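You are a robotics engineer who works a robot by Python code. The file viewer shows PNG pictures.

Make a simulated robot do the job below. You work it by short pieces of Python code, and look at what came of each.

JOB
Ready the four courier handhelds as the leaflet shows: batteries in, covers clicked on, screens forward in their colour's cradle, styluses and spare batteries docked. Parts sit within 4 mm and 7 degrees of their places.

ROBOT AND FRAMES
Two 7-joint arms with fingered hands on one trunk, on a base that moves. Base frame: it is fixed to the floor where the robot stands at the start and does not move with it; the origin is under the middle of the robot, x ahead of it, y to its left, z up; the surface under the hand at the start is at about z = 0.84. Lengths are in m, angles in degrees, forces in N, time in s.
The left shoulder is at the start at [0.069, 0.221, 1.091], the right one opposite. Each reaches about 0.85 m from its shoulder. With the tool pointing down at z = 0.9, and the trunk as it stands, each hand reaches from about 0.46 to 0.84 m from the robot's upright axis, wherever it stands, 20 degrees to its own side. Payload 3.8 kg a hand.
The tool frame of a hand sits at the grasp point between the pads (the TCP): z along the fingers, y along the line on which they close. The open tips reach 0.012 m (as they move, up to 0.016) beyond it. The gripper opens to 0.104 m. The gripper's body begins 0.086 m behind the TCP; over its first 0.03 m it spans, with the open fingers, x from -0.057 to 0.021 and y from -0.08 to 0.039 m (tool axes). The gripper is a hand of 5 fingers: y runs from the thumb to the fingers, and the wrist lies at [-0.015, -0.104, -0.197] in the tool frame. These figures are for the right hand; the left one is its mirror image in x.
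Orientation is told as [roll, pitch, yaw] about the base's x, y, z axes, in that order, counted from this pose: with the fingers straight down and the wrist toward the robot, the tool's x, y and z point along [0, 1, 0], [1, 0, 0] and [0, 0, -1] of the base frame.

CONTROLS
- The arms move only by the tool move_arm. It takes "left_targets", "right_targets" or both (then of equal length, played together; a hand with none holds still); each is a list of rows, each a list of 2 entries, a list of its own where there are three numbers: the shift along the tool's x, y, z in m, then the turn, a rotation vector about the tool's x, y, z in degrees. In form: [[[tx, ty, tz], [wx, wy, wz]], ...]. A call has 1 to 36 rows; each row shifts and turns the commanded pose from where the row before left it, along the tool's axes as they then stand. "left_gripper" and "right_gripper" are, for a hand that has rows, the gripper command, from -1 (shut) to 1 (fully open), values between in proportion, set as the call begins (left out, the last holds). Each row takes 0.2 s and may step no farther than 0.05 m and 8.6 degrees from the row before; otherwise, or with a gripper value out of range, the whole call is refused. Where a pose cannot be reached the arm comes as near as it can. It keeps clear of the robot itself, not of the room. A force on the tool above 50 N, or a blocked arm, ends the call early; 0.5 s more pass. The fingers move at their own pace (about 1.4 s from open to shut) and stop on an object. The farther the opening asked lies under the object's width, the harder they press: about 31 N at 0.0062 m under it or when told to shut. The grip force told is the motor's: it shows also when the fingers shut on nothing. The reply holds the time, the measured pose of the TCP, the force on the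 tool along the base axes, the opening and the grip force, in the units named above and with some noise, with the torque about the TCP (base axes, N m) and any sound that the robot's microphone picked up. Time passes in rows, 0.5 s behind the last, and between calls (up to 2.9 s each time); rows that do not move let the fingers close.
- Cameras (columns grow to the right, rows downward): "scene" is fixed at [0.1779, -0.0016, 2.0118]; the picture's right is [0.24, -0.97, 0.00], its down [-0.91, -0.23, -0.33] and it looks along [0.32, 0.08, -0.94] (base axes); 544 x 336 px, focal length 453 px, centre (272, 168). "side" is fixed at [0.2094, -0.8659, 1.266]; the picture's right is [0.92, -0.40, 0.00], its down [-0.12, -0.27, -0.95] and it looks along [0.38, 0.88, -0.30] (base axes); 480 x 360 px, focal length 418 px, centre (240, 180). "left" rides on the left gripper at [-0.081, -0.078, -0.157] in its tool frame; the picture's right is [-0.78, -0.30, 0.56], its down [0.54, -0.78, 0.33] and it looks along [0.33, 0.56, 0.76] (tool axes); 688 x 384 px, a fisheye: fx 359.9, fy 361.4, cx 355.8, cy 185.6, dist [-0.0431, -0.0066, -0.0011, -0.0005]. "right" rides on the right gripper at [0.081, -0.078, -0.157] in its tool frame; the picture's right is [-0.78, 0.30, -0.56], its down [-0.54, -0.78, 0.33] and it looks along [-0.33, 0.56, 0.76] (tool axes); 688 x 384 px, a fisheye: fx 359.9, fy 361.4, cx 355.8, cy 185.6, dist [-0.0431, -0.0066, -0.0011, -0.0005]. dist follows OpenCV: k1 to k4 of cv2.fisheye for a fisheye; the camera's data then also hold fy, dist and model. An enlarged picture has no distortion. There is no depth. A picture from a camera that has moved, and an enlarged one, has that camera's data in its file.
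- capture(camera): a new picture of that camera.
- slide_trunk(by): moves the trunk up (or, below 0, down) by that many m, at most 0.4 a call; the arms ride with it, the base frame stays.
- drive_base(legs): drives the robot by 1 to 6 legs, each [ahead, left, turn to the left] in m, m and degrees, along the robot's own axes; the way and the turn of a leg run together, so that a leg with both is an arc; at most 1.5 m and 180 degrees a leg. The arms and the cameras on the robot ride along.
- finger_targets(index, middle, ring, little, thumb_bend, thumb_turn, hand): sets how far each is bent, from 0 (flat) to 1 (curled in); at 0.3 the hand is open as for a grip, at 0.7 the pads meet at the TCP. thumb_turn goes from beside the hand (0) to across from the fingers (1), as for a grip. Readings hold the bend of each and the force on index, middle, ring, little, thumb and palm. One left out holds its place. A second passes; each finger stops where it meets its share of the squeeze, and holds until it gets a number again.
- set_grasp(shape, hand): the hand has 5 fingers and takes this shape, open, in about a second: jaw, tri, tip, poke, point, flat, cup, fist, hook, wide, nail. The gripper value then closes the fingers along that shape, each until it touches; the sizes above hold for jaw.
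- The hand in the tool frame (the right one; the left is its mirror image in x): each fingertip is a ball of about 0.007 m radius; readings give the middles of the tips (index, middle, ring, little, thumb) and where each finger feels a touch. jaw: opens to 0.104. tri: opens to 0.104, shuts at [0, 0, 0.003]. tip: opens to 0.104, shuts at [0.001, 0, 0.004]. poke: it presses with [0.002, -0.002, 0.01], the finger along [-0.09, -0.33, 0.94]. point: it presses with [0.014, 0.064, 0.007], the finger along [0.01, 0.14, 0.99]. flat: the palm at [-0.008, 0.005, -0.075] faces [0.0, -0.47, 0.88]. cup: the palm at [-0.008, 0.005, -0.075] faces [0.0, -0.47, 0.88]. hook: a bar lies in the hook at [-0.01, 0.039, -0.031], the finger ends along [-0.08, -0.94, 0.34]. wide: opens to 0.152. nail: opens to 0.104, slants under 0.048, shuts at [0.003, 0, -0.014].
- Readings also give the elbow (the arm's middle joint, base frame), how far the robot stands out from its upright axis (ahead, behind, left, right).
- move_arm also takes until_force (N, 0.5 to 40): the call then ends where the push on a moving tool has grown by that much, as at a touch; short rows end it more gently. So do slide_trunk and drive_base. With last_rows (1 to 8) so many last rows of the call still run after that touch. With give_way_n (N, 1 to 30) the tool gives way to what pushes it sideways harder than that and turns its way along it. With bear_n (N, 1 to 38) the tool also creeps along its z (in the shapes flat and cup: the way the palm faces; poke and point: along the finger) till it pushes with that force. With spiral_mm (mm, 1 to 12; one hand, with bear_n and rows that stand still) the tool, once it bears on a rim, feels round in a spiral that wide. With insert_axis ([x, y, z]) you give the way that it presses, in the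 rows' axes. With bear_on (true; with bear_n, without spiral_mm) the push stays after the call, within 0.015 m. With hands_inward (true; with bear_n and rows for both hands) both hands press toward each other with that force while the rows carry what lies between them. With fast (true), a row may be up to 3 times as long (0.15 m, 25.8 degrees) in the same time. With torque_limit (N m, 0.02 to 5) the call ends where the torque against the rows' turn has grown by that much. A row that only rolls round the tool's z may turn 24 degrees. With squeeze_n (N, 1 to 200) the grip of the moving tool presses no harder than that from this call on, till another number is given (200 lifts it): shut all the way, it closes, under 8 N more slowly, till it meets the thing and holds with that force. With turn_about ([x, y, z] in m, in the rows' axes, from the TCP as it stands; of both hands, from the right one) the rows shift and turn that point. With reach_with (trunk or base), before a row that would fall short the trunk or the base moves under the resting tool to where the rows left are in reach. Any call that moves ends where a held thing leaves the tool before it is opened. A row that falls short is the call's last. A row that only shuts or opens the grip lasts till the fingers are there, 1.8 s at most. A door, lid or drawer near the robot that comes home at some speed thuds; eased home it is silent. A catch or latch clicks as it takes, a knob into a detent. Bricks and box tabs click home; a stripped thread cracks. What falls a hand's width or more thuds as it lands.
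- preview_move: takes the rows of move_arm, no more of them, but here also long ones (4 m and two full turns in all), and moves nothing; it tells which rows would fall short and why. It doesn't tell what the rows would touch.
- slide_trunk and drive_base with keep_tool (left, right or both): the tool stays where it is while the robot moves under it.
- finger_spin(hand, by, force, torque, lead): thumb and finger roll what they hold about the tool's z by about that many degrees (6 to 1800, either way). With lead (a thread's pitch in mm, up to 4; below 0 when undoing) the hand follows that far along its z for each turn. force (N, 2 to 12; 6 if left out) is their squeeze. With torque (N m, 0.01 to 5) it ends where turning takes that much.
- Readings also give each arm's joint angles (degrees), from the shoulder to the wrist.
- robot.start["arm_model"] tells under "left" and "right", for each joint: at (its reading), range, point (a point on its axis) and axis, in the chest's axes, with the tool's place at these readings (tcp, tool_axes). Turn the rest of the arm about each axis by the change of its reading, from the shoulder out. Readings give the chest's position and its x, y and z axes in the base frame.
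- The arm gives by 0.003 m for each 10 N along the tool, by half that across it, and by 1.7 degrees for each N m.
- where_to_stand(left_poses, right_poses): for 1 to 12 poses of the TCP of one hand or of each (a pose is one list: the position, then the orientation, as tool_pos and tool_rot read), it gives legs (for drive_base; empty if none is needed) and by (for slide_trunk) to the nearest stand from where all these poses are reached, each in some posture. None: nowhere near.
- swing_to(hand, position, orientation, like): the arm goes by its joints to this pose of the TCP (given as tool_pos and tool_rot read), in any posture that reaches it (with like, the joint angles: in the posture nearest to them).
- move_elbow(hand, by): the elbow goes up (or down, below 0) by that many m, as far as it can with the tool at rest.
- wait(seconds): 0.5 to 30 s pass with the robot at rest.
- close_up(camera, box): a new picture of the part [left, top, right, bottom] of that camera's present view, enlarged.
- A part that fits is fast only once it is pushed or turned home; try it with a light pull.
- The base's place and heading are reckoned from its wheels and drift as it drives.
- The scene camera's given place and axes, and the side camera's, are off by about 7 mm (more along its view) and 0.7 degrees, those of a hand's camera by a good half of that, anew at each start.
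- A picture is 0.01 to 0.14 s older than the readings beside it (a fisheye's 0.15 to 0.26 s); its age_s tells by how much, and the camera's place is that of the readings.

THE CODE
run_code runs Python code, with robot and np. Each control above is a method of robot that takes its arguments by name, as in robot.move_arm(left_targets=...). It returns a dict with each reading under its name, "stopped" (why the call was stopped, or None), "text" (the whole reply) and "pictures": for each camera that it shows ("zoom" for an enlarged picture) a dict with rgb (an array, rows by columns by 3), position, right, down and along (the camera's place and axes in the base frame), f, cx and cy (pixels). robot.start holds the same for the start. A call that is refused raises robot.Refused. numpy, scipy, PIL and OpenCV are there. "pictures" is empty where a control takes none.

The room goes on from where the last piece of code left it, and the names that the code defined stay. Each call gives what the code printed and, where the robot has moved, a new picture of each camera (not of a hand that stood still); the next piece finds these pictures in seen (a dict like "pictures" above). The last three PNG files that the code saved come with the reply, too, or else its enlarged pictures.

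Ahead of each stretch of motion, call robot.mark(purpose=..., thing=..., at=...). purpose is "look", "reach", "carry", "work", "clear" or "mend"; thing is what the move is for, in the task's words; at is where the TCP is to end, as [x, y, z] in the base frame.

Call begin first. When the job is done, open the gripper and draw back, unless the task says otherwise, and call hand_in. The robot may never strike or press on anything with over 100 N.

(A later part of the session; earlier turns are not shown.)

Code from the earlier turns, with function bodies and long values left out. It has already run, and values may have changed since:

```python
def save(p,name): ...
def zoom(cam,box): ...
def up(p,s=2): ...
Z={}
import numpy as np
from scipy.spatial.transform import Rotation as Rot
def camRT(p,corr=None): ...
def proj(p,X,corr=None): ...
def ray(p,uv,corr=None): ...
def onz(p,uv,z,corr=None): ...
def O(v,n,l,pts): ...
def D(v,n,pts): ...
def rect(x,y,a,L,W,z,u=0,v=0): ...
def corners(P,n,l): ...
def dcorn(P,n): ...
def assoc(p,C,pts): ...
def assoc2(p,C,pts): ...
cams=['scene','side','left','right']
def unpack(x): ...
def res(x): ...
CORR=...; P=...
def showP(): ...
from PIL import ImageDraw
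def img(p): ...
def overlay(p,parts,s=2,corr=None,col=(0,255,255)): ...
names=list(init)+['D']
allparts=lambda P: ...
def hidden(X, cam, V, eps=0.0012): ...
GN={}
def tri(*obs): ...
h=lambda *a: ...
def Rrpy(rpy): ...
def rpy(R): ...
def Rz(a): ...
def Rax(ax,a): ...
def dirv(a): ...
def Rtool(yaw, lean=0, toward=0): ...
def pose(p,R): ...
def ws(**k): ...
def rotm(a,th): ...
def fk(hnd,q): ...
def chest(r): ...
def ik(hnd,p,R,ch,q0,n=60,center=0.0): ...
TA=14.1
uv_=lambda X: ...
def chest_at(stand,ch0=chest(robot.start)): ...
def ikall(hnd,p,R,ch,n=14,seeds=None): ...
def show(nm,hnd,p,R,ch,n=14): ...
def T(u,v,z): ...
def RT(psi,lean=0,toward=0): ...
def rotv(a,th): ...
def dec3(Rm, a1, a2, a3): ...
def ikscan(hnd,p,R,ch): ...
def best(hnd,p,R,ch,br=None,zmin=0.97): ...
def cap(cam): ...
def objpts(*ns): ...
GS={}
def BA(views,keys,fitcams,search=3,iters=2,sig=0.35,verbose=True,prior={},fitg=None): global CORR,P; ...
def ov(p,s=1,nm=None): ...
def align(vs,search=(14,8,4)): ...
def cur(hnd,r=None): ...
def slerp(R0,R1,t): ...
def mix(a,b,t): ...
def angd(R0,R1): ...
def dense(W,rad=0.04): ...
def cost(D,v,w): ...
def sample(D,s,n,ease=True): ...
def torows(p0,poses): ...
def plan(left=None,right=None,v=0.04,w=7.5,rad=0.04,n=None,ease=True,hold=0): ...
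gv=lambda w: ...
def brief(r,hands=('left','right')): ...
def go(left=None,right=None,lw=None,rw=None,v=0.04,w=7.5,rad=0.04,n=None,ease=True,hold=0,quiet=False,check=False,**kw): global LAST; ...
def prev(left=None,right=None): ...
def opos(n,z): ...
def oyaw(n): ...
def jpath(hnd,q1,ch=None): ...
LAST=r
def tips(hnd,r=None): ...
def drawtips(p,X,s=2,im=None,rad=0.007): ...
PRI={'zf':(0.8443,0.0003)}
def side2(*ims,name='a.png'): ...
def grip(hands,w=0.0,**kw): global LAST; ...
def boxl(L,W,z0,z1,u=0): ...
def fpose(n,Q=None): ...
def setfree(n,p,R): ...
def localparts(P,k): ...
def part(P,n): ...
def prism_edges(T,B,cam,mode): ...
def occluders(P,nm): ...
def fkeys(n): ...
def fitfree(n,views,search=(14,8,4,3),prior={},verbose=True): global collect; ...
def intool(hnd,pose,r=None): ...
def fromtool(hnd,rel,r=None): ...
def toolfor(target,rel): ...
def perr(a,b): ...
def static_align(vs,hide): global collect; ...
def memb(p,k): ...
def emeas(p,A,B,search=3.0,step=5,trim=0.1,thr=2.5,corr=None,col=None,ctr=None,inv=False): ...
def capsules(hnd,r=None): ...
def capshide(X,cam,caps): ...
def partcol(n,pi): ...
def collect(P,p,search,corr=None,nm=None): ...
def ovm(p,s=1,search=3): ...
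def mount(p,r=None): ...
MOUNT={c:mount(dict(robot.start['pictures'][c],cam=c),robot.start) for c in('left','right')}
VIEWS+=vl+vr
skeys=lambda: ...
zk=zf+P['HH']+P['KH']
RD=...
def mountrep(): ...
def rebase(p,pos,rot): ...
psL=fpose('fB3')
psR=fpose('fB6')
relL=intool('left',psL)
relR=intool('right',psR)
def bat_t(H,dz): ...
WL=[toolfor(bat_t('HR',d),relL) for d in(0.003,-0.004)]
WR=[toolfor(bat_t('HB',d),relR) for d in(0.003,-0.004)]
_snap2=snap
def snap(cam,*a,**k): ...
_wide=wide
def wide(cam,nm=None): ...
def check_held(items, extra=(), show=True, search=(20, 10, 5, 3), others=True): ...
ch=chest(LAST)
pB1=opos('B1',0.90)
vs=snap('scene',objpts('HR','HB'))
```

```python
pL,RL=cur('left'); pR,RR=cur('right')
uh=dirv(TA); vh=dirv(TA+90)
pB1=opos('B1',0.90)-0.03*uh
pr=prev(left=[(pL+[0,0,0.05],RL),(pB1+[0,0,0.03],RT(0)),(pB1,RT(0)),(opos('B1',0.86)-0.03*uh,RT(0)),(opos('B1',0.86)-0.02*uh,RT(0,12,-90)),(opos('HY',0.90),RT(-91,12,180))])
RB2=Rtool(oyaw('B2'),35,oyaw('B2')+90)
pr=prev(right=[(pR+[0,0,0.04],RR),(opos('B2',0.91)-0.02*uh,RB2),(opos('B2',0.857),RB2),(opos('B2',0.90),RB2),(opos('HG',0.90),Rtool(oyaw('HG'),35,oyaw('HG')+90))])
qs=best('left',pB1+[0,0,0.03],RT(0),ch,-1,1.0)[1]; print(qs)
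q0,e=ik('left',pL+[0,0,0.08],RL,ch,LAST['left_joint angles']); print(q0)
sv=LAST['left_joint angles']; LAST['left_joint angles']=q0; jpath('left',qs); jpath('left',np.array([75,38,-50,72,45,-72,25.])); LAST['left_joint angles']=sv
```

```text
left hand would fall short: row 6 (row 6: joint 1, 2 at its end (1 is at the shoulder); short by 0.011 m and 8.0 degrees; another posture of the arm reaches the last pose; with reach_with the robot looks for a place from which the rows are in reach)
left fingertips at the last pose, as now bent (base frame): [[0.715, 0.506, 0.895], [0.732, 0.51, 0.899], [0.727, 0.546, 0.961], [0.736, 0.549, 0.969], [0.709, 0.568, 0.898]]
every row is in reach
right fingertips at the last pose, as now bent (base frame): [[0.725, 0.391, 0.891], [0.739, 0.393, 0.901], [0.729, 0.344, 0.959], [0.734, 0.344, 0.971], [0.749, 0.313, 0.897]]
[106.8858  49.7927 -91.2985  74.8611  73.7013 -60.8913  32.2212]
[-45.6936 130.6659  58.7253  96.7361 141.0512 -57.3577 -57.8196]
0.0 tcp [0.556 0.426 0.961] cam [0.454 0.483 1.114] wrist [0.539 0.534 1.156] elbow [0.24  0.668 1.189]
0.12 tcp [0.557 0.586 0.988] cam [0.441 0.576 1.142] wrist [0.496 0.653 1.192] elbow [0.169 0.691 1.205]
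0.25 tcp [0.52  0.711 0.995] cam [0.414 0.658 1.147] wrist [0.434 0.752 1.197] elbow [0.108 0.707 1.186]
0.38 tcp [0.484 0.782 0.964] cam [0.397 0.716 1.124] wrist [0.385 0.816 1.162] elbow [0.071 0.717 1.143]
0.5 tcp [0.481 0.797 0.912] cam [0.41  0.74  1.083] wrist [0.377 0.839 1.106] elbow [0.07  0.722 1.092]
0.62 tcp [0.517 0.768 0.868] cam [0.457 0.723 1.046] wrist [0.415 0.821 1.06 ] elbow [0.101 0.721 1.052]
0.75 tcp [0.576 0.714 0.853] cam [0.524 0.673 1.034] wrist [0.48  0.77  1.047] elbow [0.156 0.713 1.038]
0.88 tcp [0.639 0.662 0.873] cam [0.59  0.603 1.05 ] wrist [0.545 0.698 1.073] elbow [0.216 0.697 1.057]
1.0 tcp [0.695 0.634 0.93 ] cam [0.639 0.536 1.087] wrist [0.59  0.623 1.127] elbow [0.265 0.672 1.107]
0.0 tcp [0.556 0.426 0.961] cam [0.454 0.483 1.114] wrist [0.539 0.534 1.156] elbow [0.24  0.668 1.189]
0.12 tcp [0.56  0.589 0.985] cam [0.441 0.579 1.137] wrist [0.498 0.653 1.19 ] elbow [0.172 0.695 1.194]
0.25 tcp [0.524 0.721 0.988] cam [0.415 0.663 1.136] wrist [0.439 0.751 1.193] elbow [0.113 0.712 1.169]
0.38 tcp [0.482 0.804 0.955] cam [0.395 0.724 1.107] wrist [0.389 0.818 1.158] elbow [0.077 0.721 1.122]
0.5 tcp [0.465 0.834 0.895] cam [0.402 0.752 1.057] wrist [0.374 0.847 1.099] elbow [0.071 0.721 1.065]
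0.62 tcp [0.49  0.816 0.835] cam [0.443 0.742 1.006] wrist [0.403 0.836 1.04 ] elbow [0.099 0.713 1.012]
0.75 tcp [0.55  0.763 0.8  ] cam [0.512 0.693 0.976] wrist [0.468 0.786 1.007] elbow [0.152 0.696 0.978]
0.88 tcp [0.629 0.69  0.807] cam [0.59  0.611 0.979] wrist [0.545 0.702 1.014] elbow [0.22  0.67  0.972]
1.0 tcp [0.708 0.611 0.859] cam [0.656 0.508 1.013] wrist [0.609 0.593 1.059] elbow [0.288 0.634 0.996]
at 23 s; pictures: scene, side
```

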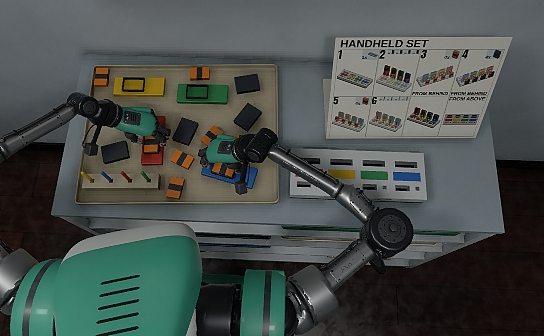

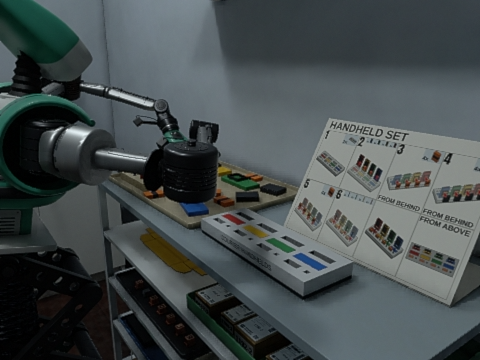

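```python
pH=opos('B1',0.98)-0.03*uh
Q,mg,el=ikscan('left',pH,RT(0),ch); ok=np.where((mg>10)&(Q[:,5]<0)&(Q[:,0]>0)&(Q[:,2]<0))[0]; qs=Q[ok[np.argmin(np.abs(Q[ok,0]-120))]]; print(qs)
robot.mark(purpose='reach',thing='batteries for the yellow and green handhelds',at=pH.tolist())
r=go(left=[(pL+[0,0,0.04],RL),(pL+[0.01,0.02,0.10],RL)],right=[(pR+[0,0,0.05],RR),(opos('B2',0.93)-0.055*uh,RB2)],rw=0.074)
jpath('left',qs)
```

```text
[ 120.641    47.7875 -104.5383   72.7822   84.0953  -60.4607   30.7465]
t 25.1 stopped: None
  left [0.5658, 0.4469, 0.9812] [1.1, -1.3, -75.2] F [0.1, 0.1, 0.5] T [-0.03, -0.03, 0.02] w 0.0463 g 0.1 ff [0.1, 0.0, 0.0, 0.0, 0.0, 0.0] q [-45, 131, 60, 92, 142, -62, -60]
  right [0.7488, 0.3545, 0.9289] [-34.7, 0.0, 105.6] F [-0.2, -0.5, 0.2] T [0.0, 0.02, -0.03] w 0.0728 g 0.0 ff [0.0, 0.0, 0.0, 0.0, 0.1, 0.1] q [95, 22, -78, 69, 92, -50, -64]
  >> left joints allow a turn about the tool's z of: [50.0, -150.0] / right joints allow a turn about the tool's z of: [120.0, -50.0]
0.0 tcp [0.564 0.447 0.981] cam [0.462 0.503 1.135] wrist [0.547 0.554 1.177] elbow [0.239 0.668 1.191]
0.12 tcp [0.555 0.609 1.011] cam [0.439 0.599 1.166] wrist [0.493 0.678 1.215] elbow [0.164 0.691 1.208]
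0.25 tcp [0.51  0.731 1.014] cam [0.405 0.682 1.169] wrist [0.421 0.779 1.214] elbow [0.1   0.707 1.187]
0.38 tcp [0.475 0.792 0.976] cam [0.387 0.738 1.139] wrist [0.371 0.84  1.169] elbow [0.067 0.718 1.14 ]
0.5 tcp [0.481 0.794 0.921] cam [0.407 0.754 1.095] wrist [0.373 0.855 1.107] elbow [0.072 0.722 1.088]
0.62 tcp [0.528 0.752 0.882] cam [0.464 0.728 1.063] wrist [0.423 0.827 1.065] elbow [0.112 0.721 1.053]
0.75 tcp [0.591 0.691 0.878] cam [0.536 0.667 1.062] wrist [0.495 0.767 1.066] elbow [0.171 0.712 1.051]
0.88 tcp [0.65  0.644 0.91 ] cam [0.598 0.594 1.089] wrist [0.557 0.691 1.108] elbow [0.228 0.694 1.087]
1.0 tcp [0.695 0.634 0.98 ] cam [0.639 0.536 1.137] wrist [0.59  0.623 1.177] elbow [0.264 0.665 1.153]
at 25 s; pictures: scene, right, left, side
```

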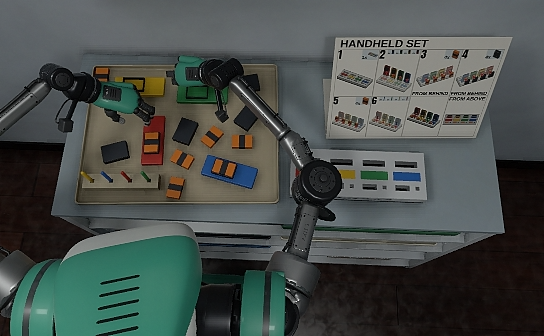

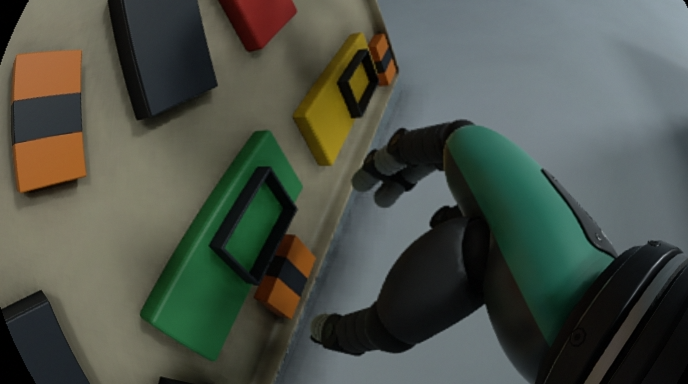

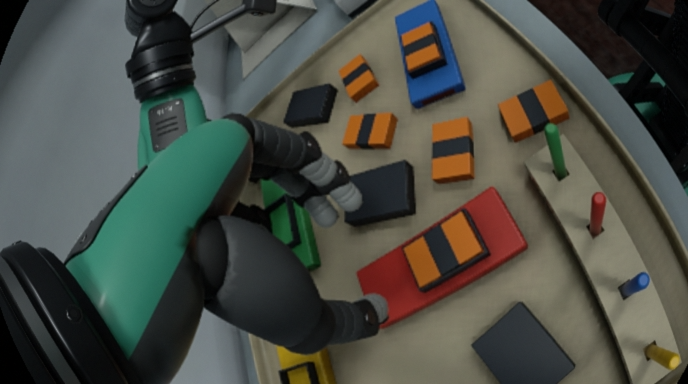

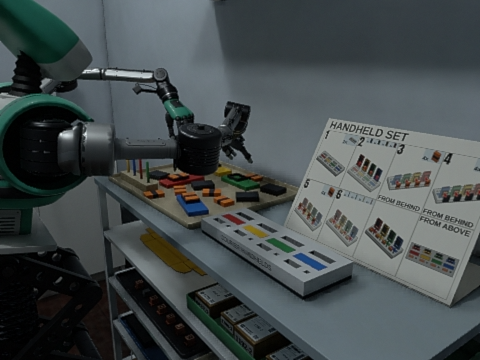

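```python
_part1=part
def part(P,n):
    if n[0]=='H' and len(n)>2:
        x,y,a=P[n+'x'],P[n+'y'],P[n+'a']; z=P['zf']+P['HH']
        body=np.vstack([rect(x,y,a,P['HL'],P['HW'],zz,u=-P['Ho']) for zz in (z-0.001,P['zf']+0.001)])
        if n[2]=='b': return [(np.vstack([corners(P,n,'t'),corners(P,n,'b')]),'sil'),(np.vstack([rect(x,y,a,P['BL'],P['BW'],zz) for zz in(z+P['BH'],z)]),'none'),(body,'sil')]
        z0=P['zf']+P['HH']/2+P.get('Cz0',0.008); cv_=np.vstack([rect(x,y,a,P['CL'],P['CW'],zz) for zz in(z0+P['CH'],z0)])
        return [(cv_,'sil'),(cv_,'none'),(body,'sil')]
    return _part1(P,n)
def renew(old,new):
    for k in 'xya': P[new+k]=P[old+k]
    names[names.index(old)]=new
renew('HR','HRb'); renew('HB','HBb')
def look(hnd,*groups,nm=None,hide=(),keep=True,margin=8):
    import io,contextlib
    w=wide(hnd,nm); vv=[snap(hnd,objpts(*g),nm=nm,margin=margin) for g in groups]
    with contextlib.redirect_stdout(io.StringIO()): static_align([w],hide)
    static_align([w]+vv,hide)
    if keep: VIEWS.extend(vv)
    return vv
vr=look('right',('HG','B2'),('HY','B1')); vl=look('left',('HRb','C2','B7'),('HBb','B8','B4'))
vs=snap('scene',objpts('HRb','HBb')); VIEWS.append(vs)
sd=BA(VIEWS,skeys(),cams,search=3,iters=1,prior={'zf':(0.8443,0.001)}); print({k:round(P[k]*1000,1) for k in('zf','HRx','HRy','HRbx','HRby','HBx','HBy','HBbx','HBby','B2x','B2y')},np.degrees([P[k] for k in('HRa','HRba','HBa','HBba')]),CORR['left']*1000,CORR['right']*1000)
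side2(ovm(vr[0]),ovm(vl[0]))
robot.mark(purpose='reach',thing='battery for the yellow handheld',at=pH.tolist())
try:
    r=robot.swing_to(hand='left',position=pH.tolist(),orientation=rpy(RT(0)).tolist(),like=[float(x) for x in qs]); LAST=r; brief(r)
except robot.Refused as e: print('refused',e)
```

```text
it 2 n 1228 median px 0.351 inl 0.71
('right', 25.1) [ 0.9349  2.4156 -1.3668] [ 0.0403 -0.5241  0.4459]
it 2 n 1597 median px 0.241 inl 0.81
('left', 25.1) [ 0.6501 -0.1472  0.5529] [-0.1483  0.0863  0.016 ]
it 0 n 21242 median px 0.188 inl 0.90
{'zf': np.float64(845.7), 'HRx': np.float64(556.2), 'HRy': np.float64(426.2), 'HRbx': np.float64(555.8), 'HRby': np.float64(426.4), 'HBx': np.float64(530.5), 'HBy': np.float64(213.9), 'HBbx': np.float64(531.0), 'HBby': np.float64(214.0), 'B2x': np.float64(802.7), 'B2y': np.float64(365.7)} [194.9621 195.123   87.1844  86.9972] [ 4.2411 -2.0832  8.3465 -2.0105  1.1778  6.2553] [-0.0418 -0.1273 -5.1915  4.4266 -2.9507 -3.9048]
t 30.3 stopped: None
  left [0.6949, 0.635, 0.9791] [0.1, -0.1, 14.1] F [-1.2, 0.0, -0.5] T [0.02, 0.0, 0.02] w 0.0463 g 0.1 ff [0.0, 0.0, 0.0, 0.0, 0.0, 0.1] q [116, 48, -97, 73, 80, -63, 30]
  right [0.749, 0.3544, 0.9284] [-34.7, 0.0, 105.5] F [0.5, -0.4, 0.1] T [-0.01, -0.03, -0.01] w 0.0728 g 0.2 ff [0.0, 0.1, 0.0, 0.0, 0.0, 0.1] q [96, 22, -79, 69, 93, -49, -64]
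at 30 s; pictures: scene, left, side, a.png
```

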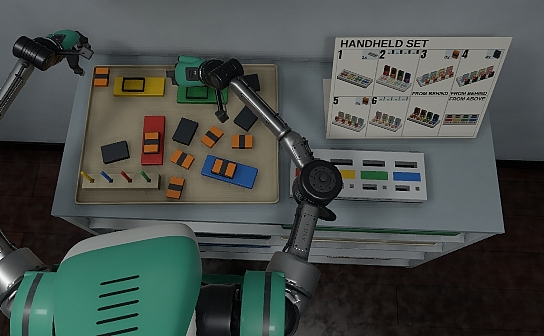

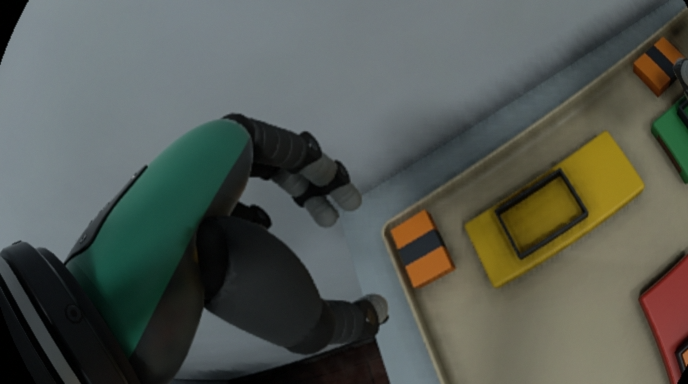

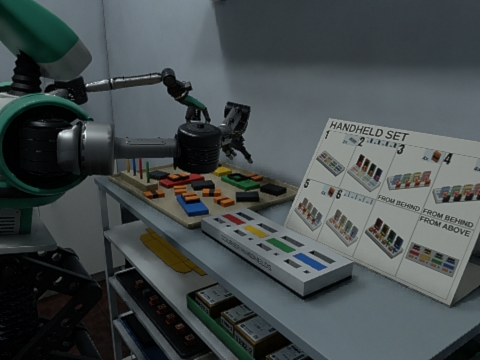

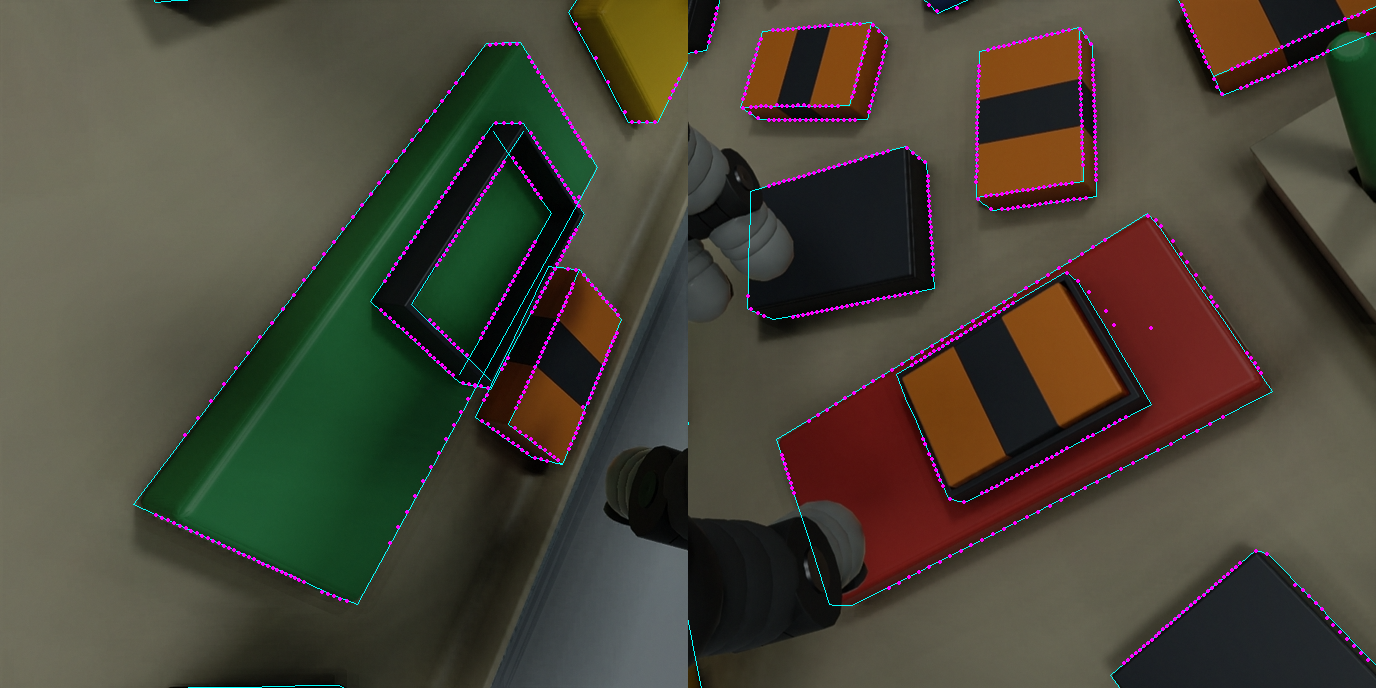

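```python
def truetool(hnd,v):
    # tool pose in my model's frame, from the picture v
    Rc,t=camRT(v,{hnd:CORR[hnd]+GN[v['grp']]}); R0_,t0=camRT(v,{hnd:CORR[hnd]}); p,R=cur(hnd); dR=Rc@R0_.T
    return t+dR@(p-t0),dR@R
OFF={'left':np.zeros(3),'right':np.zeros(3)}
def setoff(hnd,v):
    p,R=truetool(hnd,v); OFF[hnd]=p-cur(hnd)[0]; print(hnd,'offset mm',(OFF[hnd]*1000).round(1),'deg',perr((p,R),cur(hnd))[1].round(2))
vl=look('left',('B1','HY')); setoff('left',vl[0])
robot.mark(purpose='reach',thing='battery for the green handheld',at=opos('B2',0.857).tolist())
r=robot.set_grasp(shape='tip',hand='right'); LAST=r; print(r['right_fingertips'],r['right_width'])
vr=look('right',('HG','B2')); setoff('right',vr[0])
zf=P['zf']; zk=zf+P['HH']+P['KH']
pD=opos('B1',zf+P['BH']+0.011)-0.041*uh-OFF['left']
RB2=Rtool(oyaw('B2'),35,oyaw('B2')+90)
pG=opos('B2',zf+0.009)-RB2@[0.0005,0,0.0037]-OFF['right']
robot.mark(purpose='reach',thing='batteries for the yellow and green handhelds',at=pD.tolist())
r=go(left=[(pD+[0,0,0.04],RT(0)),(pD+[0,0,0.008],RT(0))],right=[(pG+[0,0,0.04]-0.012*uh,RB2),(pG+[0,0,0.018],RB2)],lw=0.074,rw=0.072,v=0.025)
print(r['left_fingertips'],r['right_fingertips'])
```

```text
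it 2 n 622 median px 0.366 inl 0.81
('left', 30.3) [ 1.5275  1.2225 -1.4983] [ 0.2976  0.7567 -0.2867]
left offset mm [-1.3 -3.9 -1.4] deg [-0.83 -0.13 -0.2 ]
[[-0.0005, 0.0582, 0.002], [-0.0083, -0.0042, -0.0457], [-0.0251, -0.007, -0.056], [-0.0355, -0.008, -0.0621], [-0.0002, -0.059, 0.0025]] 0.0978
it 2 n 803 median px 0.323 inl 0.77
('right', 31.2) [-0.1604  1.4919  1.5366] [ 0.0883  0.2206 -0.0224]
right offset mm [ 2.   0.7 -0.1] deg [ 0.19 -0.11  0.1 ]
t 33.1 stopped: None
  left [0.6835, 0.6336, 0.8809] [0.1, -0.1, 14.1] F [-0.1, -0.3, 0.4] T [0.0, -0.02, -0.01] w 0.0749 g 0.1 ff [0.1, 0.0, 0.0, 0.0, 0.0, 0.0] q [110, 52, -104, 79, 74, -53, 38]
  right [0.7991, 0.3644, 0.8773] [-35.1, 0.0, 106.0] F [-0.3, -0.4, -0.3] T [-0.01, -0.02, -0.01] w 0.069 g 0.0 ff [0.0, 0.1, 0.0, 0.1, 0.0, 0.0] q [92, 11, -74, 46, 98, -48, -83]
  >> left joints allow a turn about the tool's z of: [70.0, -100.0] / right joints allow a turn about the tool's z of: [20.0, -10.0]
[[-0.0087, 0.0441, 0.0036], [0.0089, 0.0441, 0.0037], [0.0249, -0.0068, -0.0557], [0.0358, -0.008, -0.0623], [-0.0003, -0.0452, 0.0023]] [[-0.0006, 0.0433, 0.0038], [-0.0098, -0.0035, -0.0465], [-0.025, -0.0077, -0.0562], [-0.0362, -0.0095, -0.062], [0.0, -0.0428, 0.0021]]
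at 33 s; pictures: scene, right, left, side, 183_zoom.png, 187_zoom.png
```

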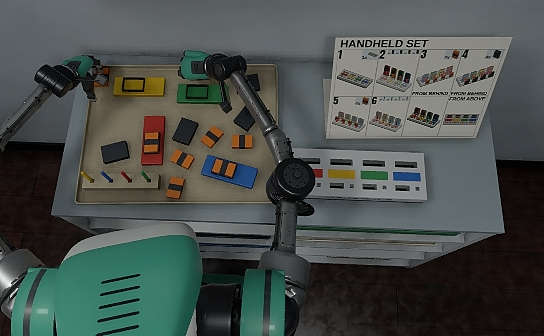

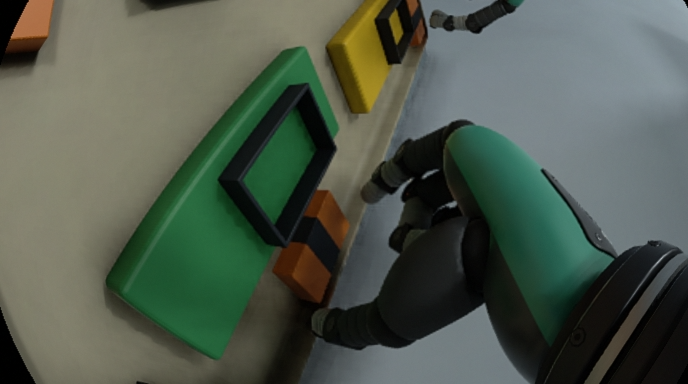

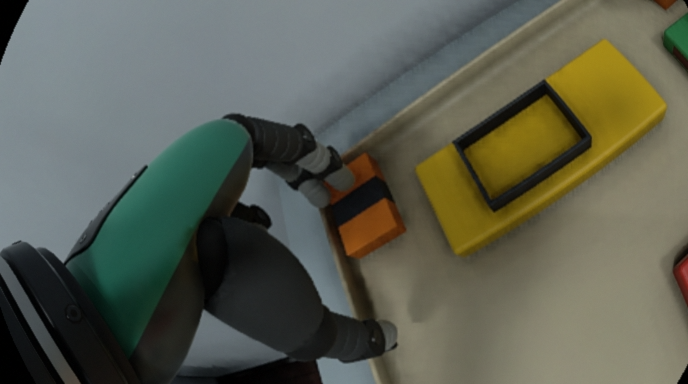

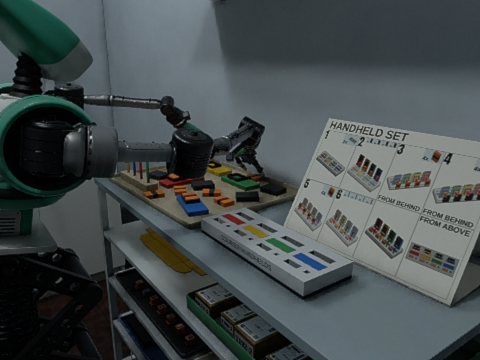

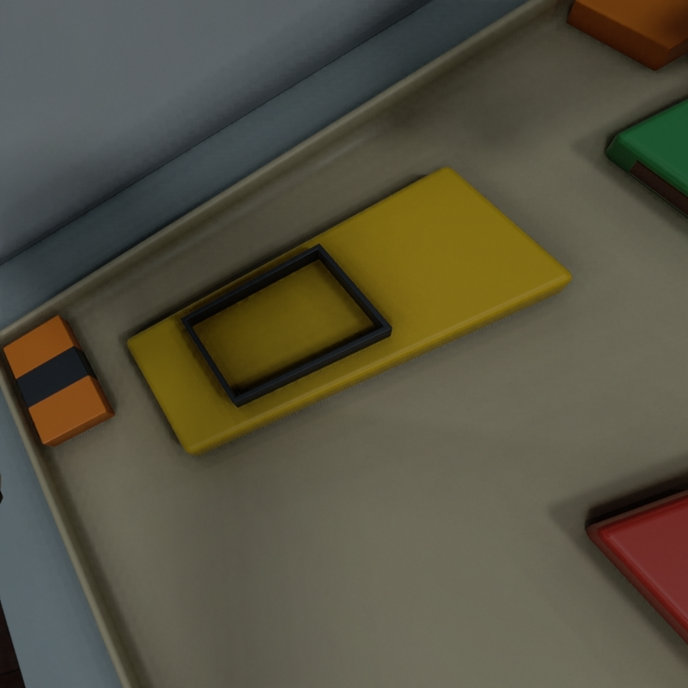

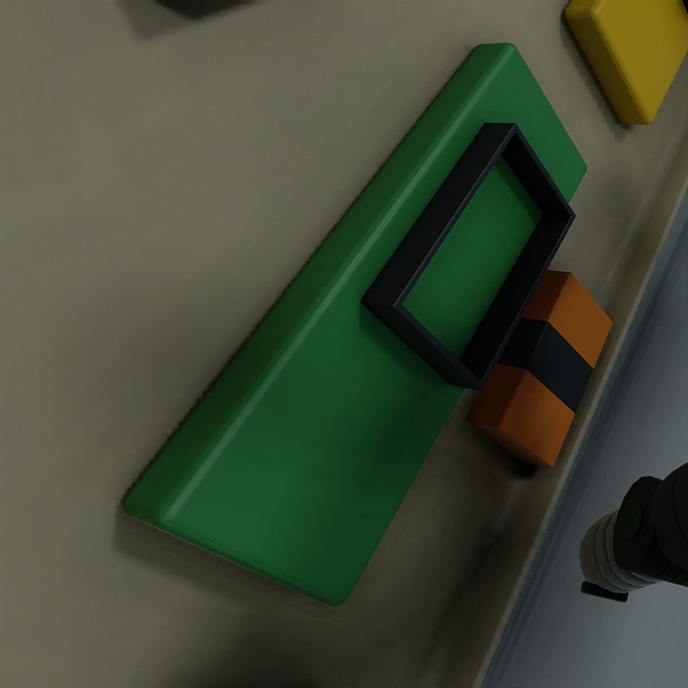

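```python
vl=look('left',('B1','HY')); setoff('left',vl[0])
vr=look('right',('HG','B2')); setoff('right',vr[0])
print('fingers on B1 (u,v rel.)',(uv_(tips('left')[:2]+OFF['left'])-uv_(opos('B1',zf+P['BH']))).round(4))
pD=opos('B1',zf+P['BH']+0.011)-0.041*uh-OFF['left']
robot.mark(purpose='work',thing='corner battery, slid clear of the rim',at=(pD-0.024*uh-0.006*vh).tolist())
r=go(left=[(pD+[0,0,0.003],RT(0)),(pD-[0,0,0.006],RT(0))],v=0.003,rad=0.001,until_force=2.5)
print('tip bottoms',(tips('left')[[0,1,4],2]-0.007),'expected',zf+P['BH']-OFF['left'][2])
assert r['stopped']
p,R=cur('left')
r=go(left=[(p-0.024*uh-0.006*vh,R)],v=0.005,bear_n=3.5)
```

```text
it 2 n 539 median px 0.263 inl 0.83
('left', 33.1) [ 0.2219 -0.2253 -0.2728] [ 0.26    0.0657 -0.0322]
left offset mm [ 0.8 -0.8  0.2] deg [-0.1  -0.21 -0.14]
it 2 n 705 median px 0.246 inl 0.84
('right', 33.1) [0.351  2.2671 0.9171] [ 0.0448  0.1378 -0.0878]
right offset mm [ 2.4 -0.2  0.5] deg [ 0.08 -0.13  0.08]
fingers on B1 (u,v rel.) [[ 0.0045 -0.0062  0.0185]
 [ 0.0045  0.0114  0.0184]]
t 35.0 stopped: stopped in row 7 (left hand): the force on the tool changed by as much as was asked; the commanded pose now lies on the row's line, as far along as the tool got
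  left [0.684, 0.629, 0.87] [-0.4, 0.0, 14.1] F [0.3, 0.2, 0.2] T [0.03, -0.04, 0.02] w 0.0752 g 0.1 ff [0.0, 0.5, 0.0, 0.0, 0.0, 0.1] q [109, 52, -103, 80, 74, -52, 39]
  >> left joints allow a turn about the tool's z of: [70.0, -100.0] / stopped in row 7 (left hand): the force on the tool changed by as much as was asked; the commanded pose now lies on the row's line, as far along as the tool got
tip bottoms [0.8595 0.8594 0.8607] expected 0.8588918006330424
t 36.9 stopped: None
  left [0.6617, 0.6182, 0.8709] [-0.2, -0.4, 14.1] F [1.6, 1.4, 4.8] T [0.15, -0.17, -0.02] w 0.075 g 0.1 ff [0.1, 4.5, 0.0, 0.0, 0.0, 0.0] q [109, 56, -103, 87, 70, -53, 43]
  >> left joints allow a turn about the tool's z of: [80.0, -110.0]
at 37 s; pictures: scene, left, side, 192_zoom.png, 195_zoom.png
```

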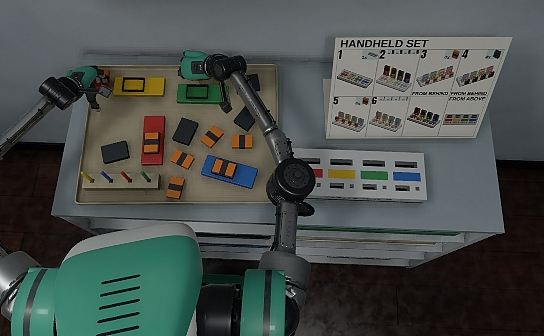

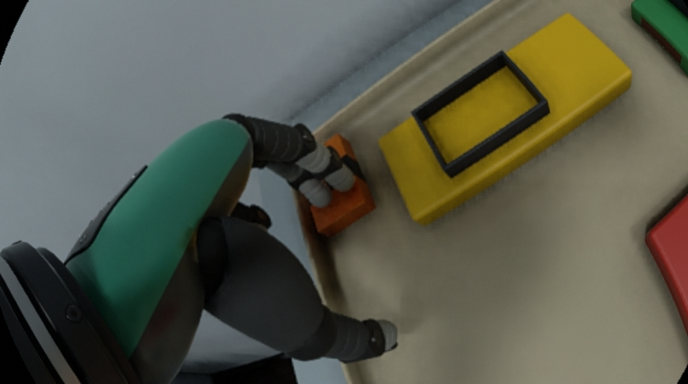

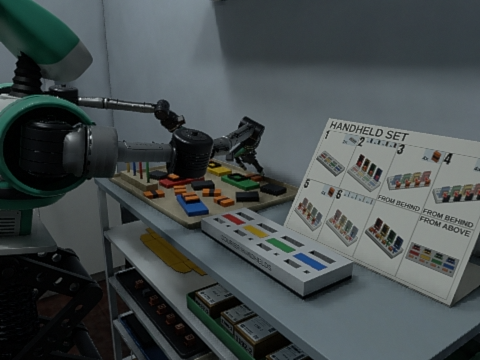

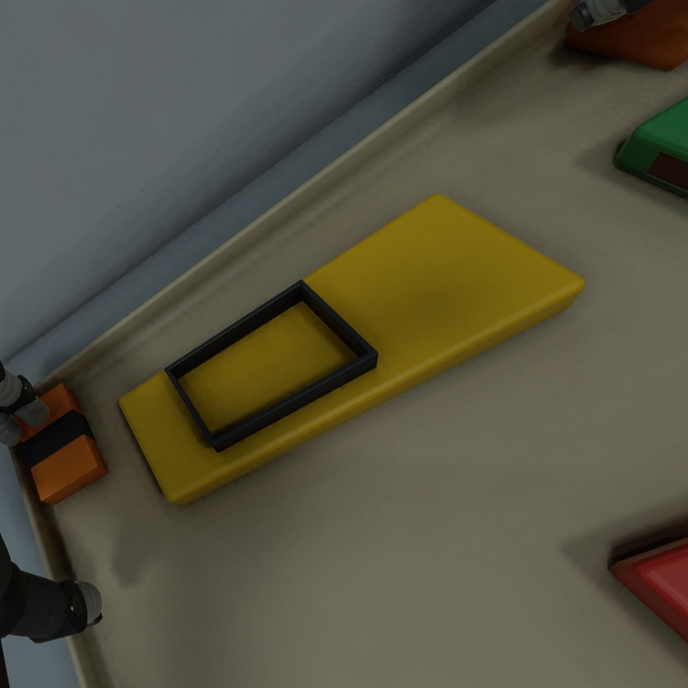

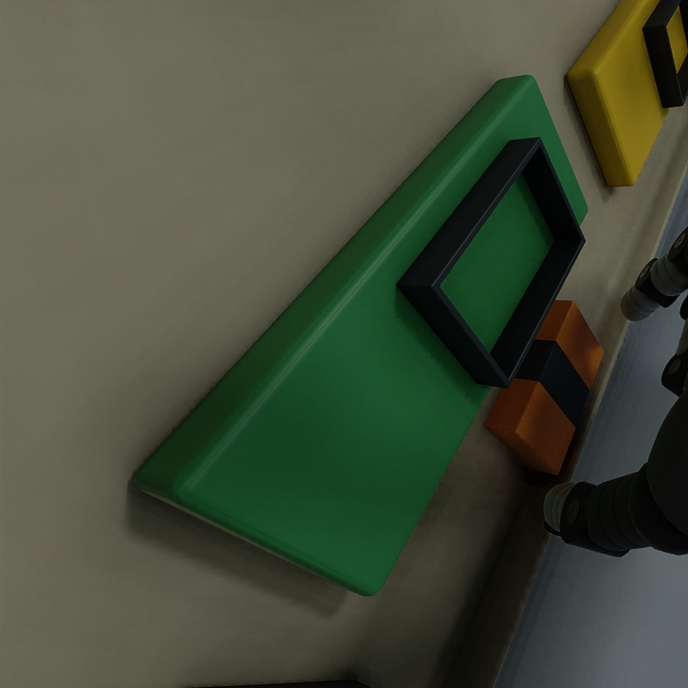

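```python
print(LAST['text'])
nm=[n for n in names if n!='B1']
vl=look('left',('B1','HY'),nm=nm,keep=False); setoff('left',vl[0])
v=snap('left',objpts('B1'),margin=30); s=snap('scene',objpts('B1'),minsz=56)
side2(drawtips(v,tips('left')[[0,1,4]],1,ov(v)),up(v,1)); ov(s,2).save('b.png')
```

```text
clock: 36.9
left_tool_pos: [0.6617, 0.6182, 0.8709]
left_tool_rot: [-0.2, -0.4, 14.1]
left_contact_force: [1.6, 1.4, 4.8]
left_wrist_torque: [0.15, -0.17, -0.02]
left_width: 0.075
left_grasp_force: 0.1
left_shape: tri
left_bend: [0.42, 0.42, 0.95, 0.96, 0.41, 0.99]
left_finger forces: [0.1, 4.5, 0.0, 0.0, 0.0, 0.0]
left_fingertips: [[-0.0087, 0.0441, 0.0036], [0.0085, 0.044, 0.0035], [0.0249, -0.0068, -0.0557], [0.0358, -0.008, -0.0623], [-0.0003, -0.0452, 0.0023]]
left_touch: [-, [0.012, 0.0441, 0.0116], -, -, -]
left_joint angles: [109.3, 55.8, -103.4, 87.4, 69.7, -52.9, 43.4]
left_elbow: [0.2366, 0.689, 1.1061]
right_tool_pos: [0.7986, 0.3641, 0.8777]
right_tool_rot: [-35.1, 0.0, 106.0]
right_contact_force: [-0.4, 0.2, -0.3]
right_wrist_torque: [0.0, 0.02, 0.04]
right_width: 0.0684
right_grasp_force: 0.1
right_shape: tip
right_bend: [0.42, 0.93, 0.95, 0.96, 0.44, 1.0]
right_finger forces: [0.1, 0.0, 0.0, 0.0, 0.1, 0.0]
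right_fingertips: [[-0.0006, 0.0433, 0.0038], [-0.0098, -0.0035, -0.0465], [-0.025, -0.0077, -0.0562], [-0.0362, -0.0095, -0.062], [-0.001, -0.0436, 0.0034]]
right_joint angles: [91.7, 10.9, -74.5, 45.5, 97.8, -48.5, -82.8]
right_elbow: [0.4763, 0.0279, 1.0415]
left joints allow a turn about the tool's z of: [80.0, -110.0]
trunk travel left (down, up): [-0.173, 0.283]
robot x, y, heading: [0.0754, 0.2017, 11.1]
stands out: [0.764, 0.388, 0.516, 0.354]
chest position: [0.1047, 0.2053, 1.0965]
chest axes: [[0.9587, 0.1932, -0.2086], [-0.1975, 0.9803, 0.0001], [0.2046, 0.0411, 0.978]]
it 2 n 430 median px 0.230 inl 0.85
('left', 36.9) [-0.5395 -1.2043  2.5807] [0.2443 0.3826 0.1553]
left offset mm [ 3.   0.1 -1.7] deg [-0.29 -0.   -0.38]
at 37 s; pictures: a.png, b.png
```

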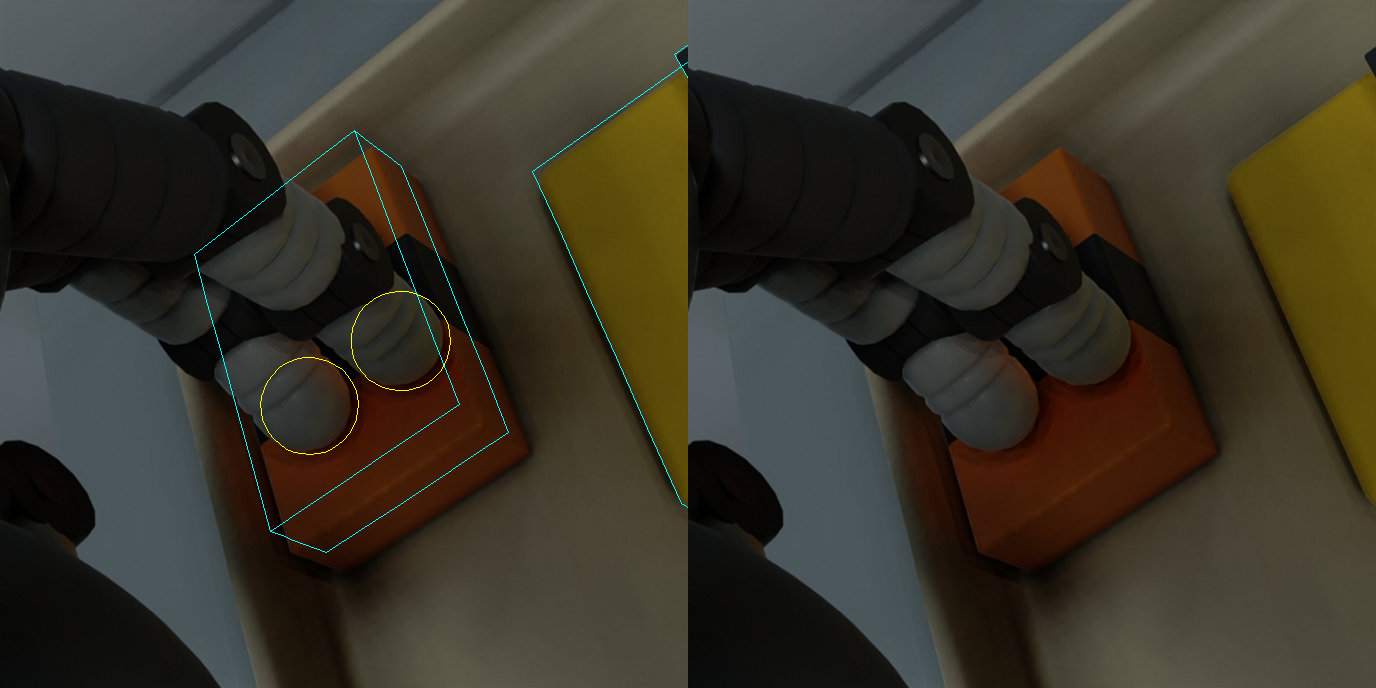

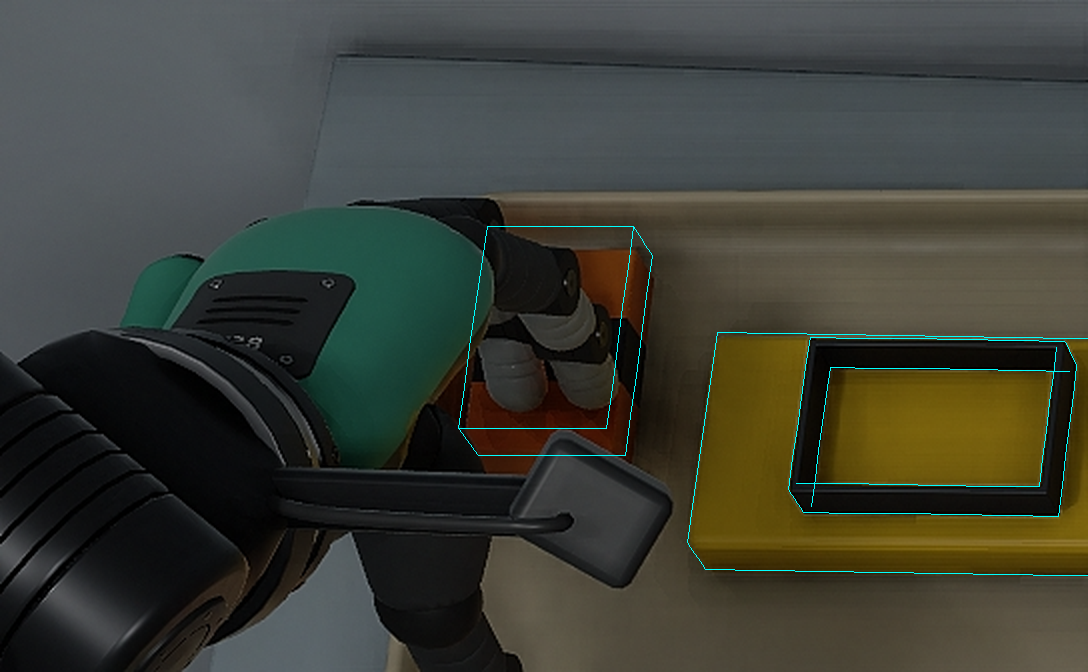

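```python
renew('B1','B1m'); P['B1mx']-=0.006*uh[0]-0.001*vh[0]*-1; P['B1my']-=0.006*uh[1]+0.001*vh[1]
v['names']=list(names); s['names']=list(names); v['caps']=None; s['caps']=None
vr=look('right',('HY','B1m'),keep=False,hide=['B1m'])
c0=collect
def fit2d(ns,views,search=(16,8,4,3)):
    global collect
    c0=collect
    def c1(P,p,search,corr=None,nm=None): return c0(P,p,search,corr,nm=list(ns))
    collect=c1
    try: BA(views,[n+k for n in ns for k in 'xya'],[],search=search,iters=len(search),fitg=False)
    finally: collect=c0
    for n in ns: print(n,'uv',uv_(opos(n,0))[0,:2],'psi',round(oyaw(n)-TA,2))
fit2d(['B1m'],[v,s]); print('was',uv_(opos('B1',0))[0,:2])
print('rim far',uv_(onz(Z['s1'],h((300,97),(300,107)),zf+0.016)),'rim left',uv_(onz(Z['s1'],h((88,250),(100,250)),zf+0.016)))
print('rim tri',uv_(tri((v,(420,22)),(s,(320,97.5)))[0]))
rim=lambda u,vv,z:T(u,vv,z)
im=ovm(v); d=ImageDraw.Draw(im); c={'left':CORR['left']+GN[v['grp']]}
for uu,zz,col in((0.8905,zf+0.016,(255,255,0)),(0.8935,zf+0.016,(0,255,0))):
    d.line([tuple(q) for q in proj(v,np.array([T(uu,0.47,zz),T(uu,0.35,zz)]),c)],fill=col)
side2(im,ovm(s))
```

```text
it 2 n 526 median px 0.346 inl 0.78
('right', 36.9) [-0.2481  2.0234  1.9009] [ 0.0191  0.1251 -0.2072]
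it 3 n 202 median px 0.754 inl 0.47
B1m uv [0.8525 0.4424] psi -0.18
was [0.8574 0.4445]
rim far [[0.8935 0.4178 0.8617]
 [0.8904 0.4175 0.8617]] rim left [[0.8468 0.4694 0.8617]
 [0.8468 0.4662 0.8617]]
rim tri [[0.8811 0.4123 0.8754]]
at 37 s; pictures: a.png
```

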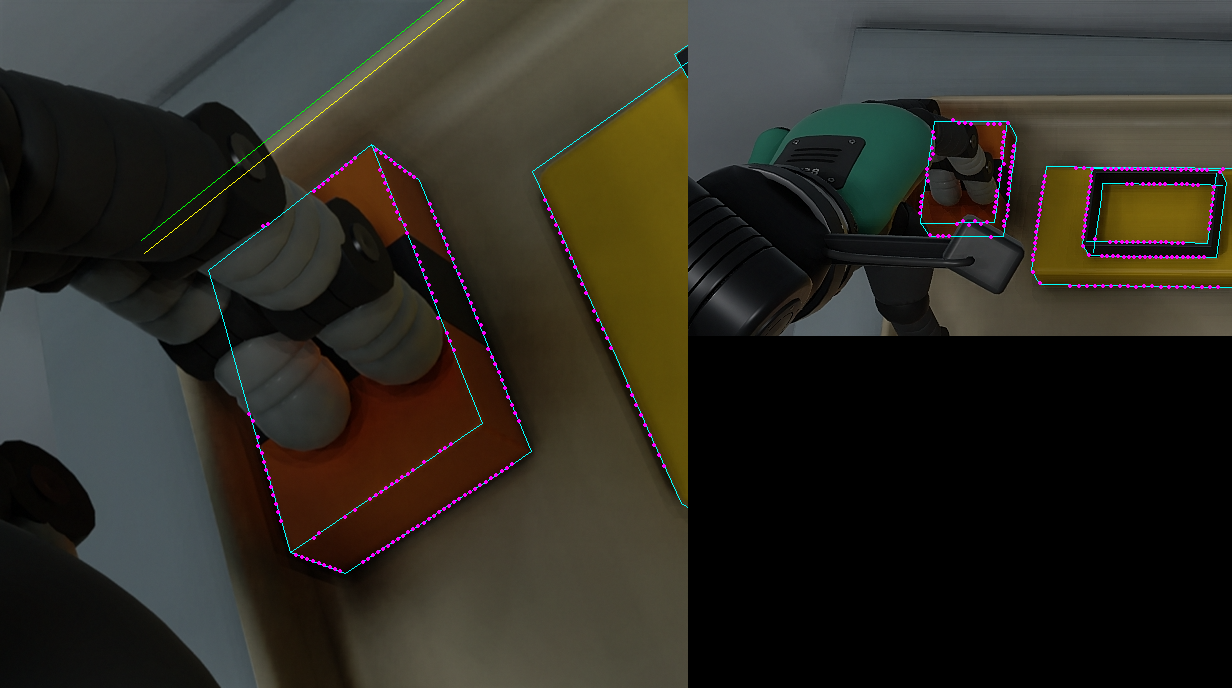

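```python
OFF['left']=np.array([0.0015,-0.0005,-0.0005])
p,R=cur('left'); R=RT(0)
ft=np.array(LAST['left_fingertips'])[:2].mean(0)
pg=T(0.8842,0.4424,zf+P['BH']+0.007)-R@ft-OFF['left']
robot.mark(purpose='mend',thing='corner battery, drawn clear of the rim by its far edge',at=(pg-0.02*uh-[0,0,0.005]).tolist())
r=go(left=[(np.r_[p[:2],pg[2]+0.009],R),(pg+[0,0,0.009],R),(pg+[0,0,0.004],R)],v=0.015,rad=0.005)
p,R=cur('left')
r=go(left=[(pg-[0,0,0.006],R)],v=0.003,until_force=2.0)
print((uv_(tips('left')[:2]+OFF['left'])-[0,0,zf]).round(4),r.get('left_touch'))
```

```text
t 38.4 stopped: None
  left [0.7069, 0.6332, 0.8712] [-0.2, 0.5, 14.1] F [0.3, -0.6, 0.6] T [0.02, -0.02, -0.02] w 0.0751 g 0.0 ff [0.0, 0.1, 0.0, 0.1, 0.1, 0.0] q [107, 47, -101, 71, 76, -52, 34]
  >> left joints allow a turn about the tool's z of: [60.0, -80.0]
t 39.9 stopped: stopped in row 4 (left hand): the force on the tool changed by as much as was asked; the commanded pose now lies on the row's line, as far along as the tool got
  left [0.7035, 0.6331, 0.8649] [-0.1, 0.4, 14.1] F [0.0, 0.3, 1.3] T [-0.04, -0.01, -0.01] w 0.0752 g 0.3 ff [0.1, 0.6, 0.0, 0.0, 0.1, 0.0] q [106, 47, -101, 72, 75, -52, 34]
  >> left joints allow a turn about the tool's z of: [60.0, -80.0] / stopped in row 4 (left hand): the force on the tool changed by as much as was asked; the commanded pose now lies on the row's line, as far along as the tool got
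[[0.8819 0.4331 0.0148]
 [0.8821 0.4511 0.0147]] [None, [0.0089, 0.0506, 0.0047], None, None, None]
at 40 s; pictures: scene, left, side
```

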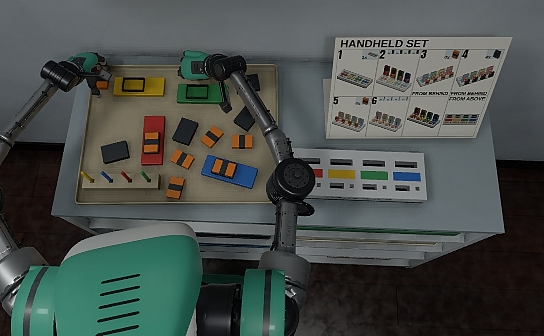

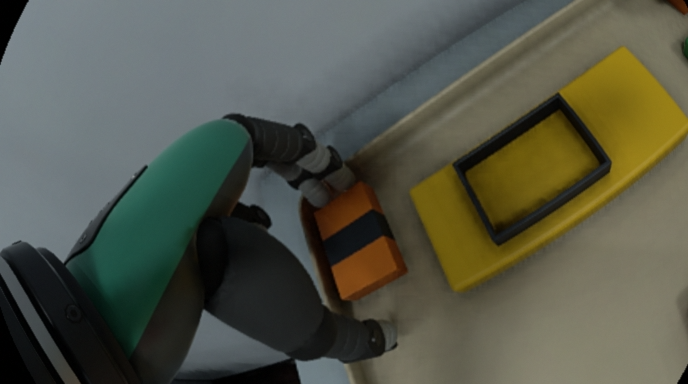

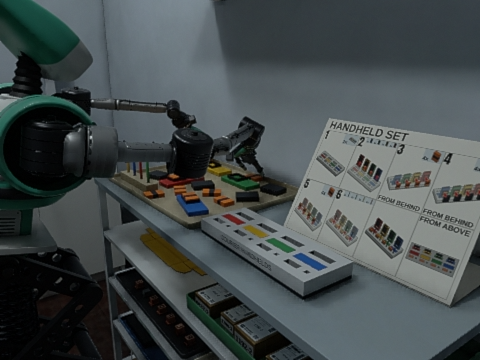

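```python
vr=look('right',('HG','B2'),keep=False,hide=['B1m']); setoff('right',vr[0])
RB1=RT(0,11,-90)
pL1=T(0.8295,0.4424,zf+0.0095)-RB1@[0,0,0.0038]-OFF['left']
pG=opos('B2',zf+0.009)-RB2@[-0.0005,0,0.0037]-OFF['right']
p,R=cur('left')
robot.mark(purpose='reach',thing='batteries for the yellow and green handhelds',at=pL1.tolist())
r=go(left=[(p-0.004*uh-[0,0,0.001],R),(pL1,RB1)],right=[(pG,RB2)],v=0.005,w=3)
r=grip(['left','right'],0,squeeze_n=10)
print(r['left_fingertips'],r['right_fingertips'],r.get('left_touch'),r.get('right_touch'))
```

```text
it 2 n 701 median px 0.219 inl 0.85
('right', 39.9) [-0.5167  1.8464  1.9628] [-0.0053  0.1821 -0.1107]
right offset mm [ 2.6  0.4 -0.6] deg [ 0.09 -0.19  0.05]
t 41.4 stopped: None
  left [0.6957, 0.6334, 0.8595] [11.1, 0.4, 14.4] F [0.7, -0.3, -0.7] T [-0.03, 0.02, -0.01] w 0.0751 g 0.1 ff [0.1, 0.1, 0.2, 0.0, 0.1, 0.0] q [108, 45, -104, 76, 64, -58, 41]
  right [0.7964, 0.3647, 0.8594] [-35.1, 0.0, 106.0] F [-0.9, -0.1, -0.3] T [0.0, 0.03, 0.01] w 0.0684 g 0.1 ff [0.0, 0.0, 0.1, 0.0, 0.0, 0.0] q [90, 11, -74, 46, 97, -47, -84]
  >> left joints allow a turn about the tool's z of: [70.0, -80.0] / right joints allow a turn about the tool's z of: [20.0, -10.0]
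t 43.3 stopped: None
  left [0.6959, 0.6333, 0.8594] [10.9, 0.4, 14.3] F [1.2, 0.1, -0.2] T [0.01, -0.01, 0.01] w 0.0502 g 10.0 ff [5.1, 4.9, 0.0, 0.1, 9.9, 0.1] q [108, 45, -104, 76, 64, -58, 41]
  right [0.7978, 0.3648, 0.8585] [-35.1, 0.0, 106.0] F [0.5, -1.0, 0.6] T [-0.04, 0.0, -0.02] w 0.0504 g 9.8 ff [9.5, 0.1, 0.0, 0.1, 9.7, 0.0] q [90, 11, -74, 45, 97, -47, -84]
  >> left joints allow a turn about the tool's z of: [70.0, -80.0] / right joints allow a turn about the tool's z of: [20.0, -10.0]
[[-0.0097, 0.0311, 0.0038], [0.0089, 0.0309, 0.0044], [0.0245, -0.0067, -0.061], [0.0351, -0.0064, -0.0674], [-0.0002, -0.035, 0.0026]] [[-0.0002, 0.0318, 0.004], [-0.0091, -0.0034, -0.0559], [-0.0241, -0.0074, -0.063], [-0.0356, -0.007, -0.0693], [0.0003, -0.0334, 0.0035]] [[-0.0092, 0.0263, 0.0039], [0.0085, 0.0267, 0.004], None, None, [0.0002, -0.0305, 0.0028]] [[0.0, 0.0268, 0.0043], None, None, None, [-0.0005, -0.0285, 0.0025]]
at 43 s; pictures: scene, right, left, side, 213_zoom.png
```

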